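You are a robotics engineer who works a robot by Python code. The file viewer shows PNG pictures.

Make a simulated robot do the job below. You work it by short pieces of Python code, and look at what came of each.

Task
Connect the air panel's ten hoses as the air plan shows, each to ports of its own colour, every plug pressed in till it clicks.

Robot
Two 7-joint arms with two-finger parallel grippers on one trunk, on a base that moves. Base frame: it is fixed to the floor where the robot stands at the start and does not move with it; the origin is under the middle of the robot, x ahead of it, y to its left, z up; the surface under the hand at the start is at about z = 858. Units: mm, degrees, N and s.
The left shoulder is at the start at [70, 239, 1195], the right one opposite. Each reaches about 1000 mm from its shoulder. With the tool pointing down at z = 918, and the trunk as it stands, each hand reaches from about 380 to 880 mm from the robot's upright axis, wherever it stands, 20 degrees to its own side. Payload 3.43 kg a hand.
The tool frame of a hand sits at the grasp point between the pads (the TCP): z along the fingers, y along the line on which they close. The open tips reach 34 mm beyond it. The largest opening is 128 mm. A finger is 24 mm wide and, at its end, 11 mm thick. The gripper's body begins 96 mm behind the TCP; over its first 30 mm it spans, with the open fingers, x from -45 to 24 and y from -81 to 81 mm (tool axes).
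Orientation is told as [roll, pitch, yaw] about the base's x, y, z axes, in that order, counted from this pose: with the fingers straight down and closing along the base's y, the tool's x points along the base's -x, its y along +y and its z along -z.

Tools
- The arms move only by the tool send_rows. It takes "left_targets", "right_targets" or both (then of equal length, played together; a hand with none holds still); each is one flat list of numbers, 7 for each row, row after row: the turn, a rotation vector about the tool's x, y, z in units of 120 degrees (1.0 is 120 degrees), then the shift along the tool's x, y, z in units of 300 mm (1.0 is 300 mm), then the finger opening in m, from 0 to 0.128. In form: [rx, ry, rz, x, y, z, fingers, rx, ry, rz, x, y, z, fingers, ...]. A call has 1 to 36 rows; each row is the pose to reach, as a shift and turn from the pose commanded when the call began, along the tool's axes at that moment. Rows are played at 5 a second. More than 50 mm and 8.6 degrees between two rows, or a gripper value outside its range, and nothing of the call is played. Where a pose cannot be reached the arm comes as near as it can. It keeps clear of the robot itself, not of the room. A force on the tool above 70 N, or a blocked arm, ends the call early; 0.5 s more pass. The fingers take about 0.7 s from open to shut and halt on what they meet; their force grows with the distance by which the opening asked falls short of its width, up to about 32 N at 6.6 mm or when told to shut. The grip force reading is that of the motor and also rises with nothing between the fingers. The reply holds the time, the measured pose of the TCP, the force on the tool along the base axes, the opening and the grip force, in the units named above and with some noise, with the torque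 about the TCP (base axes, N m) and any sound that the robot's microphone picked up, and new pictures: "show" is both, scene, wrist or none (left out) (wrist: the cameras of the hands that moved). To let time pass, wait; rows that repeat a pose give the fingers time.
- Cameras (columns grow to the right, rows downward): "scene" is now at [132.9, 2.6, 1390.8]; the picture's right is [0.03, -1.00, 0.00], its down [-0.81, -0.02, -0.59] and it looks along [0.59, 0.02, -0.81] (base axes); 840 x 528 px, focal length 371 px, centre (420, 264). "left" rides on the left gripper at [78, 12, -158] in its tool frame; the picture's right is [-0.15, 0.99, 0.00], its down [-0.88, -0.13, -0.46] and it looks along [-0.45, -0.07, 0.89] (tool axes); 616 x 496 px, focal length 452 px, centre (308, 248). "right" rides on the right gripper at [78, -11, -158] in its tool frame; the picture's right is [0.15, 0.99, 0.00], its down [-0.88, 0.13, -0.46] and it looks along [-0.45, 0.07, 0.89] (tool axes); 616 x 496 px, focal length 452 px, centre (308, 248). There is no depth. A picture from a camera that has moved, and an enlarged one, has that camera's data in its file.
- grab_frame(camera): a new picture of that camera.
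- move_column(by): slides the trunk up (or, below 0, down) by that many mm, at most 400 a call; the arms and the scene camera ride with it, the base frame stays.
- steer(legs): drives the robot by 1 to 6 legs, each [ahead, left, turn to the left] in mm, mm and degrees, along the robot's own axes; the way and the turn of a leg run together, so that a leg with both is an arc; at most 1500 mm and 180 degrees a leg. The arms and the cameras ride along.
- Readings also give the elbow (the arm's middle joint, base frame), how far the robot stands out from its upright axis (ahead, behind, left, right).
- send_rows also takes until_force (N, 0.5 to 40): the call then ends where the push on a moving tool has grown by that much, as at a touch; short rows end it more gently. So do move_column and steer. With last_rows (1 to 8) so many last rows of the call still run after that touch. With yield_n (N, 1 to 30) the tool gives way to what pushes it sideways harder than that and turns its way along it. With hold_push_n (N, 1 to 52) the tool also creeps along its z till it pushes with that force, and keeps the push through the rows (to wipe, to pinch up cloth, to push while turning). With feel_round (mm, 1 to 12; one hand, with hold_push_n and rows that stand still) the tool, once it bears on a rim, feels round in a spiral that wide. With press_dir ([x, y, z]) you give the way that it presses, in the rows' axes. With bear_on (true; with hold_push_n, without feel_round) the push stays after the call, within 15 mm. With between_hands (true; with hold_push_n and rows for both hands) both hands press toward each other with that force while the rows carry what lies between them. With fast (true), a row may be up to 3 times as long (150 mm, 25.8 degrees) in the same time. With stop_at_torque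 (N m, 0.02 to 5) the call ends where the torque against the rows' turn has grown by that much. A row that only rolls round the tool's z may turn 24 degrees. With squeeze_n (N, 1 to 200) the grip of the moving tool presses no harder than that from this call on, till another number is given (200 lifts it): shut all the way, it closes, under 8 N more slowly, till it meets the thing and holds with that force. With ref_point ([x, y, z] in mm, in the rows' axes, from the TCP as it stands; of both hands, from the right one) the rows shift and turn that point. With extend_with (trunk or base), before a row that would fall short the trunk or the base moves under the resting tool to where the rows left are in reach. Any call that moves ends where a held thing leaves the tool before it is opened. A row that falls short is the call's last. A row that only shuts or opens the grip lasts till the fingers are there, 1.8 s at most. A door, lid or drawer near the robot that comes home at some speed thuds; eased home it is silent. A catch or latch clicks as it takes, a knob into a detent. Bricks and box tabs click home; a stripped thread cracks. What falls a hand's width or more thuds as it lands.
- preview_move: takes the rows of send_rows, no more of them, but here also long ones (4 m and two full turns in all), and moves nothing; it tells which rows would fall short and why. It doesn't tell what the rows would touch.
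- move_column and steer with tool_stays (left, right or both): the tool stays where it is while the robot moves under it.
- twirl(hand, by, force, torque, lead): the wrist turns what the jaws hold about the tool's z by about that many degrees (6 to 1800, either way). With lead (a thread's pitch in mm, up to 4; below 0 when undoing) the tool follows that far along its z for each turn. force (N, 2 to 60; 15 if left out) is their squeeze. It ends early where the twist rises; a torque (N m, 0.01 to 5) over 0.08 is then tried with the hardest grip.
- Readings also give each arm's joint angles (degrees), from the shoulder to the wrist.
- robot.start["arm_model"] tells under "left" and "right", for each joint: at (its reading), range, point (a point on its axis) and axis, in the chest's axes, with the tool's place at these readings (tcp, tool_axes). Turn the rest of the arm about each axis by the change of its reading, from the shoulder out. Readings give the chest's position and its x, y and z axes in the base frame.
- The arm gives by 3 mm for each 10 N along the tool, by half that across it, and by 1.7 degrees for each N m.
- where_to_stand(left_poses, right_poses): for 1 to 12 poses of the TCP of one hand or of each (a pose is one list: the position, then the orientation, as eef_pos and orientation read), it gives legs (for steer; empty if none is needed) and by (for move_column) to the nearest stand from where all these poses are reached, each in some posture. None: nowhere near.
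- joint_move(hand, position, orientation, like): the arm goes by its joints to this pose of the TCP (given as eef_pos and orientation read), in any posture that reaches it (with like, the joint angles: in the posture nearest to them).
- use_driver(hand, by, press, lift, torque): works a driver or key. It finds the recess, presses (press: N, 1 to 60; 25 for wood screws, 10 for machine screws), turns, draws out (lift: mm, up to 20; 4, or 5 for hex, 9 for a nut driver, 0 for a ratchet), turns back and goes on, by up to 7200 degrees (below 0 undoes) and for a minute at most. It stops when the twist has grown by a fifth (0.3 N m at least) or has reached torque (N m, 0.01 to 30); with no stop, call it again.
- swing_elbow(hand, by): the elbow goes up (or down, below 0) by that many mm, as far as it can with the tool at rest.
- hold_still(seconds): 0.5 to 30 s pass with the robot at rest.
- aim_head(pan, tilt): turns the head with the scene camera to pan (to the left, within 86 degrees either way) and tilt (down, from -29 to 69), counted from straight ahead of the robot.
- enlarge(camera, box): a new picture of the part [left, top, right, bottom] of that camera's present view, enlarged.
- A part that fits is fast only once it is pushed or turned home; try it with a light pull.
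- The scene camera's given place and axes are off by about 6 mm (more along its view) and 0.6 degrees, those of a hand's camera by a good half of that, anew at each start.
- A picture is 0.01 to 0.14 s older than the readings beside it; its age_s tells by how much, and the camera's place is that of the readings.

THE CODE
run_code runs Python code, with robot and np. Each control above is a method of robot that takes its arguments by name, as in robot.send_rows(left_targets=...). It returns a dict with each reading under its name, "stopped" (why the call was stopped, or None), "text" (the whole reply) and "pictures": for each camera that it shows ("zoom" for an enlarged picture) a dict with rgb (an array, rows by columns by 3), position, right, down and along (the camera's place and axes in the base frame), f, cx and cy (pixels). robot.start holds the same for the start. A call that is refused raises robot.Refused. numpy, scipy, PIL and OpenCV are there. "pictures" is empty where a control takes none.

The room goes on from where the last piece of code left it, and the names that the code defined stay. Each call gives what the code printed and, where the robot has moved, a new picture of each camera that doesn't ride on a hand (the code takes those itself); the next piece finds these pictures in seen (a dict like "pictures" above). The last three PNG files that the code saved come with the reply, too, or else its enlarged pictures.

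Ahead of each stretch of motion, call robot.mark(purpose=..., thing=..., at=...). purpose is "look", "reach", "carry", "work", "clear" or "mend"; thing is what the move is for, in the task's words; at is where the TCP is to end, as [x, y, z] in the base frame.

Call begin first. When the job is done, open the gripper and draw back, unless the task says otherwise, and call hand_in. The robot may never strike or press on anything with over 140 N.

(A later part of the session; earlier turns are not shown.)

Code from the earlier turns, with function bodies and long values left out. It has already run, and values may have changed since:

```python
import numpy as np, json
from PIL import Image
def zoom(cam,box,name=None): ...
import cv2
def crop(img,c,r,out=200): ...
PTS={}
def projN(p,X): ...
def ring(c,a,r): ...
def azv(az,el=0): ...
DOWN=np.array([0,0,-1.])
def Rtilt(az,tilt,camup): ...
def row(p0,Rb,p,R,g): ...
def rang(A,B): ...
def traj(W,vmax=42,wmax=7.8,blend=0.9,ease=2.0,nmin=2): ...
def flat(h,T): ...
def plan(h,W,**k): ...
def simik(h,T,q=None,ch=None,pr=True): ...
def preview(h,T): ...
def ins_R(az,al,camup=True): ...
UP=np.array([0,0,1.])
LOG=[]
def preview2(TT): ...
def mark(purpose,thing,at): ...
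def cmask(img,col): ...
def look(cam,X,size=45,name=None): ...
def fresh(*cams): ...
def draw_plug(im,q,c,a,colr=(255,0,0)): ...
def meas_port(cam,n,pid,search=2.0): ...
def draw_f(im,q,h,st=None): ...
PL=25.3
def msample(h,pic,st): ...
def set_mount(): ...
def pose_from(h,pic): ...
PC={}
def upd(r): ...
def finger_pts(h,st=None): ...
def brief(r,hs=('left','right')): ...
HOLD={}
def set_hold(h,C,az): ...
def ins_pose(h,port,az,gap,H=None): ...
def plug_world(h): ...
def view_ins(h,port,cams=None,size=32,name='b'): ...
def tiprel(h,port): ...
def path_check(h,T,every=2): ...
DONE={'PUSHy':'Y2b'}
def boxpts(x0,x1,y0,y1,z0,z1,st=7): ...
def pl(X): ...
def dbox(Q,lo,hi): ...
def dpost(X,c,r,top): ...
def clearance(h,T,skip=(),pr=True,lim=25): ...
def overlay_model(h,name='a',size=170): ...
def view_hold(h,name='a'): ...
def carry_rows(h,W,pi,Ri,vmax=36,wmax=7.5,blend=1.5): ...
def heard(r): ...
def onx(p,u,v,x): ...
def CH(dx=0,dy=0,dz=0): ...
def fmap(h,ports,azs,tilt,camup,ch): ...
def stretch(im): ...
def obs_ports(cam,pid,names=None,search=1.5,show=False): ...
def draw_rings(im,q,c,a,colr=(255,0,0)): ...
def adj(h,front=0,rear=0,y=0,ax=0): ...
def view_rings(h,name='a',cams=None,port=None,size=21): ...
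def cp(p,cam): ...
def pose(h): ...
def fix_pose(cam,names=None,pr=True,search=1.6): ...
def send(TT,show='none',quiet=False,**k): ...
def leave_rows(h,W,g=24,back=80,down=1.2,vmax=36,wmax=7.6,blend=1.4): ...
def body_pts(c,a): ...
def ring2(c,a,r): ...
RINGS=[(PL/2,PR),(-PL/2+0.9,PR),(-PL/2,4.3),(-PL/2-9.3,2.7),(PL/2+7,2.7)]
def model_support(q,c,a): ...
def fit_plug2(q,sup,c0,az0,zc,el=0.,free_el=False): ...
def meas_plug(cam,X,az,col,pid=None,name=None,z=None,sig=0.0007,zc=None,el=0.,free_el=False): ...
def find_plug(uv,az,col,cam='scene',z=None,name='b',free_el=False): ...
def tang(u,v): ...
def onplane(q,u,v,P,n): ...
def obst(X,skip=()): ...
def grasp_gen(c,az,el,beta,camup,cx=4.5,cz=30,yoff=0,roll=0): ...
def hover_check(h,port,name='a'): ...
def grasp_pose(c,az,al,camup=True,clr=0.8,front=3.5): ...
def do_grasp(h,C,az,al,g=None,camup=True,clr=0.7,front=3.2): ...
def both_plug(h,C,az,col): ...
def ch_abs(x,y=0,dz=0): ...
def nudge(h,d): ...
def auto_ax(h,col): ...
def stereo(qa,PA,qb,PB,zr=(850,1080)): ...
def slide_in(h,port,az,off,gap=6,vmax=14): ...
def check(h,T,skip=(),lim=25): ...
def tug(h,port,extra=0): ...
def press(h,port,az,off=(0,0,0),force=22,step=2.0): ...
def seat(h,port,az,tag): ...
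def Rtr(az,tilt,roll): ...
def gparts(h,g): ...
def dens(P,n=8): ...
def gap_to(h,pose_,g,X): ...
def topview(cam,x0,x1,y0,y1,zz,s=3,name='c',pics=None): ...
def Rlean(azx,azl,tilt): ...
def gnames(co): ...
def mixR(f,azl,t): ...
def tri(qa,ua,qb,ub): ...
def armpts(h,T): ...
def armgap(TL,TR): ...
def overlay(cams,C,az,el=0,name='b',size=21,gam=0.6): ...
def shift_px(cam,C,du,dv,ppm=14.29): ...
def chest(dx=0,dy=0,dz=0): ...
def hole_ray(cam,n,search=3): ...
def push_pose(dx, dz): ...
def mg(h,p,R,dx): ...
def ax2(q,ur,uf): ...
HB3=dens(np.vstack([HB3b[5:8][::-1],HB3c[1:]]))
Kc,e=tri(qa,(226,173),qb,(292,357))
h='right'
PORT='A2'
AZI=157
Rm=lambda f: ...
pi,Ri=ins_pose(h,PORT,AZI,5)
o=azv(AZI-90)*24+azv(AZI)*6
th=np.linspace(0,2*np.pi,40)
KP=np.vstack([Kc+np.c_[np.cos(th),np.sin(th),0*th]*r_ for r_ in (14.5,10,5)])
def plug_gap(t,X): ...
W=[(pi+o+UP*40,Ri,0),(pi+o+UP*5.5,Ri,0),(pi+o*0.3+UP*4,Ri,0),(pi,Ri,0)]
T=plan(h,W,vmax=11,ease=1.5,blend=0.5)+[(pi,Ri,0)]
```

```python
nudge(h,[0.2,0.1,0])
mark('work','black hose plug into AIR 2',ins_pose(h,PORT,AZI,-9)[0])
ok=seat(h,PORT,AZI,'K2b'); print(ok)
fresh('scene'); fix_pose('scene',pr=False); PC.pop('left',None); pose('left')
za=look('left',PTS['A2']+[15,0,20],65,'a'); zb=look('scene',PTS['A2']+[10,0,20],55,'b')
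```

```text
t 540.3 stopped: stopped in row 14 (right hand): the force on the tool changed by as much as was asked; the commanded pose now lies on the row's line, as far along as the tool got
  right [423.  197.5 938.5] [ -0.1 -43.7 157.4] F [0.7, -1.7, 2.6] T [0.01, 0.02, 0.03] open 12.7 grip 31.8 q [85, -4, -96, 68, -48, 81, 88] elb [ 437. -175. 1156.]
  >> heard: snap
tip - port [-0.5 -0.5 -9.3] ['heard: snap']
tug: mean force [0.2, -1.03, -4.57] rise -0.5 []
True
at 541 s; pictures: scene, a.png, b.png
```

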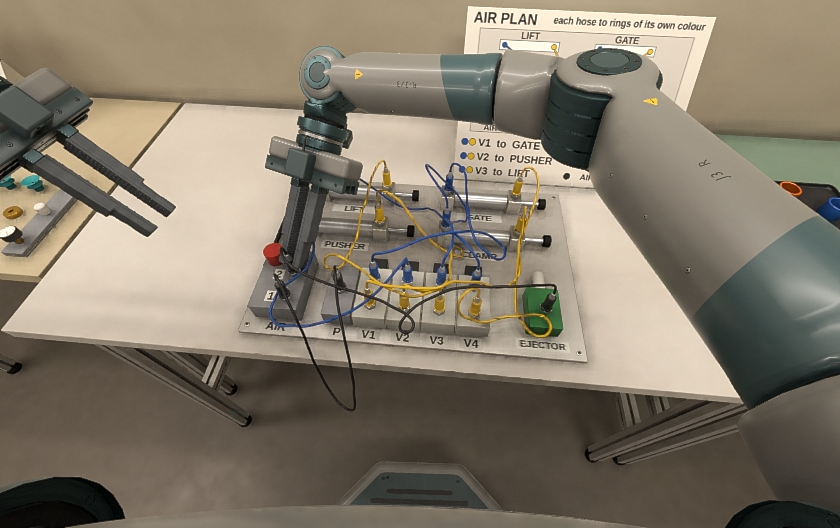

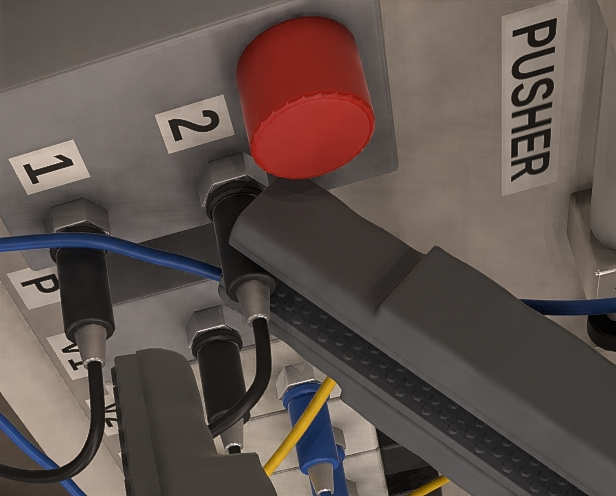

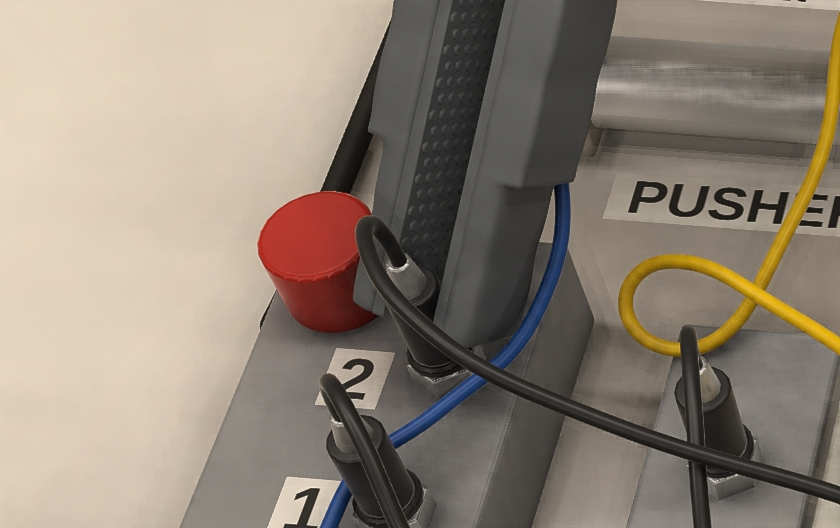

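```python
p,R=pose(h)
print([gap_to(h,(p-R[:,2]*b-UP*0.8,R),18.5,KP)['fing'] for b in (0,5,10,20)])
W=[(np.array([505,90,1110.]),Rtilt(150,40,False),35),(np.array([490,-180,1140.]),Rtilt(132,34,False),55),(np.array([440,-420,1110.]),Rtilt(115,32,False),70)]
T=leave_rows(h,W,g=18.5,back=90,down=0.8); ok=check(h,T,skip=(PORT,)); print(ok)
pl_,Rl_=pose('left'); TL=[(pl_,Rl_,24)]*3+traj([(pl_,Rl_,24),(pl_+[10,60,50],Rl_,70)],vmax=10)
if ok:
    mark('clear','black hose plug at AIR 2',T[-1][0])
    r=send({h:T,'left':TL}); fresh('scene'); fix_pose('scene',pr=False)
    z=zoom('scene',[230,140,590,366],'a')
```

```text
[7.0, 7.0, 7.1, 10.9]
n 25 err 0.0 worst 18 [117, 70, -108, 94, -48, 97, 91] end [117, 70, -108, 94, -48, 97, 91]
  clear: [(3.3, 'fing', 'knob', 0), (9.3, 'fing', 'air', 0), (11.8, 'body', 'archPUSHb', 0), (19.0, 'fing', 'archPUSHb', 3)]
   every row is in reach
True
t 548.5 stopped: None
  right [ 436.2 -420.4 1110.6] [ -0.2 -32.  114.6] F [-0.6, -1.1, 1.3] T [-0.01, 0.04, 0.01] open 69.5 grip 0.0 q [106, 72, -93, 96, -51, 100, 96] elb [ 169. -637. 1242.]
  left [ 393.9  414.1 1107.8] [   0.6  -40.3 -105.1] F [-0.5, -0.3, 0.7] T [0.03, 0.01, 0.02] open 70.1 grip 0.1 q [103, 81, -91, 103, -45, 93, 103] elb [ 110.  655. 1219.]
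at 548 s; pictures: scene, a.png
```

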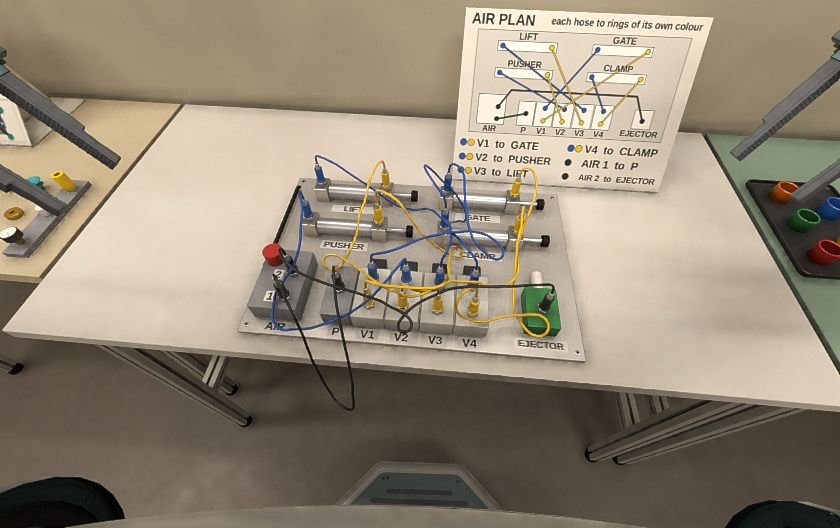

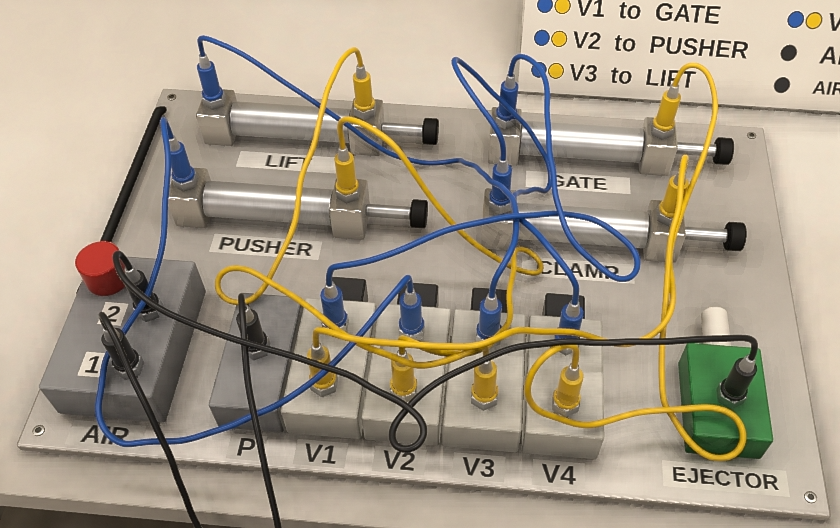

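```python
print(len(DONE),DONE)
print([(l.get('time'),l.get('heard')) for l in LOG if l.get('heard') and l.get('heard')!='snap'])
def seat_tile(cam,n,N=240,size=27):
    C=PTS[n]+UP*(PL/2+0.3); z=look(cam,C+UP*2,size)
    if z is None: return np.zeros((N,N,3),np.uint8)
    q=cp(z,cam); dist=(C-q['position'])@q['along']; u=projN(q,C+UP*2); rr=size*q['f']/dist
    im=crop(np.clip((z['rgb']/255.)**0.7*255,0,255).astype(np.uint8),u,rr,N)
    q2=dict(q); k=N/(2*rr); q2['f']=q['f']*k; q2['cx']=(q['cx']-0.5-(u[0]-rr))*k; q2['cy']=(q['cy']-0.5-(u[1]-rr))*k
    for s,r_ in RINGS[:2]+RINGS[3:4]:
        for v in projN(q2,ring(C-UP*s,DOWN,r_))[::3]: cv2.circle(im,(int(v[0]),int(v[1])),1,(255,0,0),-1)
    cv2.putText(im,n,(2,16),0,0.6,(0,160,0),2); return im
names=['V1b','V2b','V3b','V4b','P','V1y','V2y','V3y','V4y','EJ','LIFTb','PUSHb','GATEb','CLAMPb','A1','LIFTy','PUSHy','GATEy','CLAMPy','A2']
ims=[seat_tile('scene',n,N=300) for n in names]
Image.fromarray(np.vstack([np.hstack(ims[i:i+5]) for i in (0,5)])).save('a.png')
Image.fromarray(np.vstack([np.hstack(ims[i:i+5]) for i in (10,15)])).save('b.png')
z=zoom('scene',[440,0,730,195],'c')
```

```text
20 {'V2y': 'Y2a', 'V3b': 'B1b', 'PUSHy': 'Y2b', 'LIFTb': 'B1a', 'LIFTy': 'Y1b', 'V3y': 'Y1a', 'CLAMPb': 'B4b', 'V4b': 'B4a', 'V2b': 'B3b', 'PUSHb': 'B3a', 'CLAMPy': 'Y4s', 'V4y': 'Y4l', 'V1y': 'Y3b', 'GATEy': 'Y3a', 'EJ': 'K2a', 'V1b': 'B2n', 'GATEb': 'B2f', 'P': 'K1n', 'A1': 'K1f', 'A2': 'K2b'}
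[(64.0, 'pop')]
at 548 s; pictures: a.png, b.png, c.png
```

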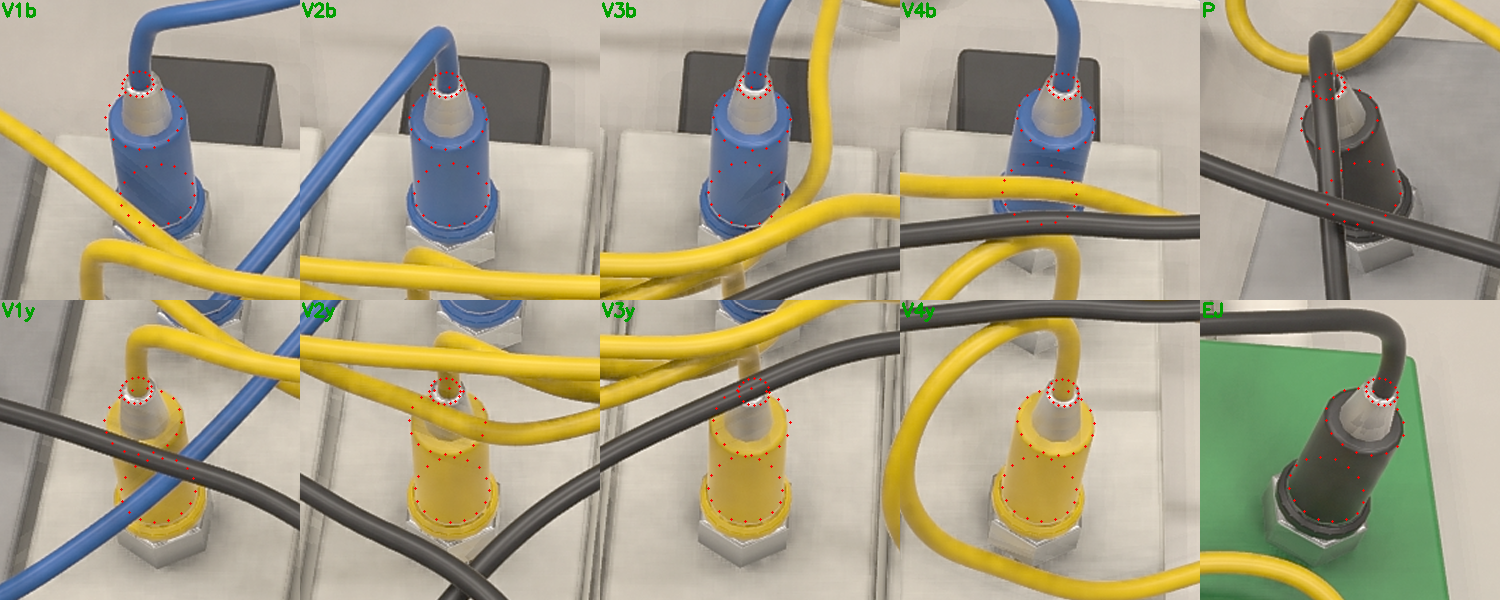

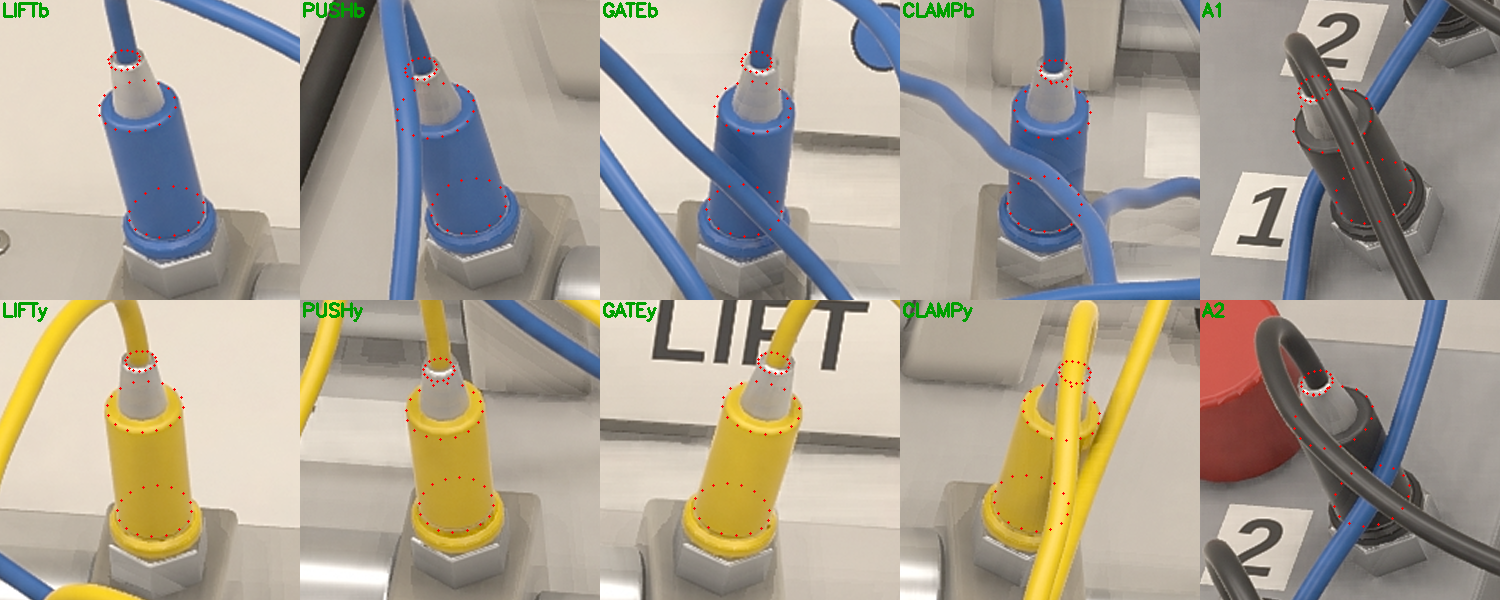

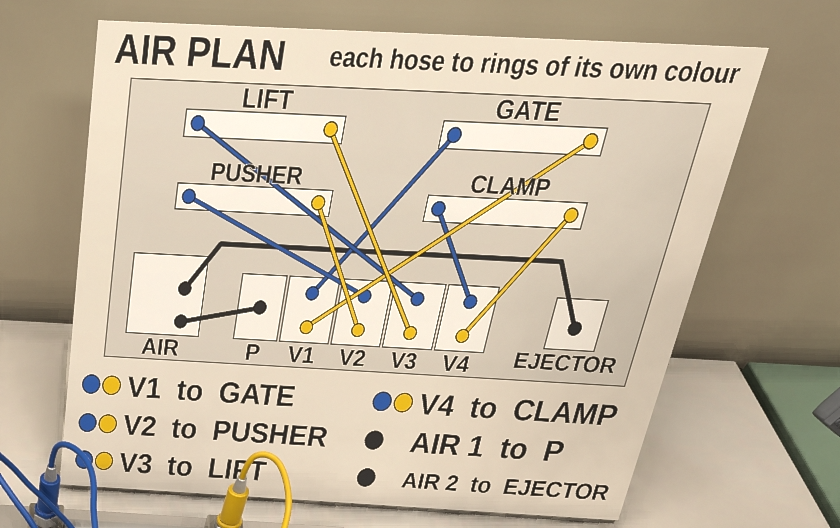

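Request:
hand_in()

```text
Handed in.
```

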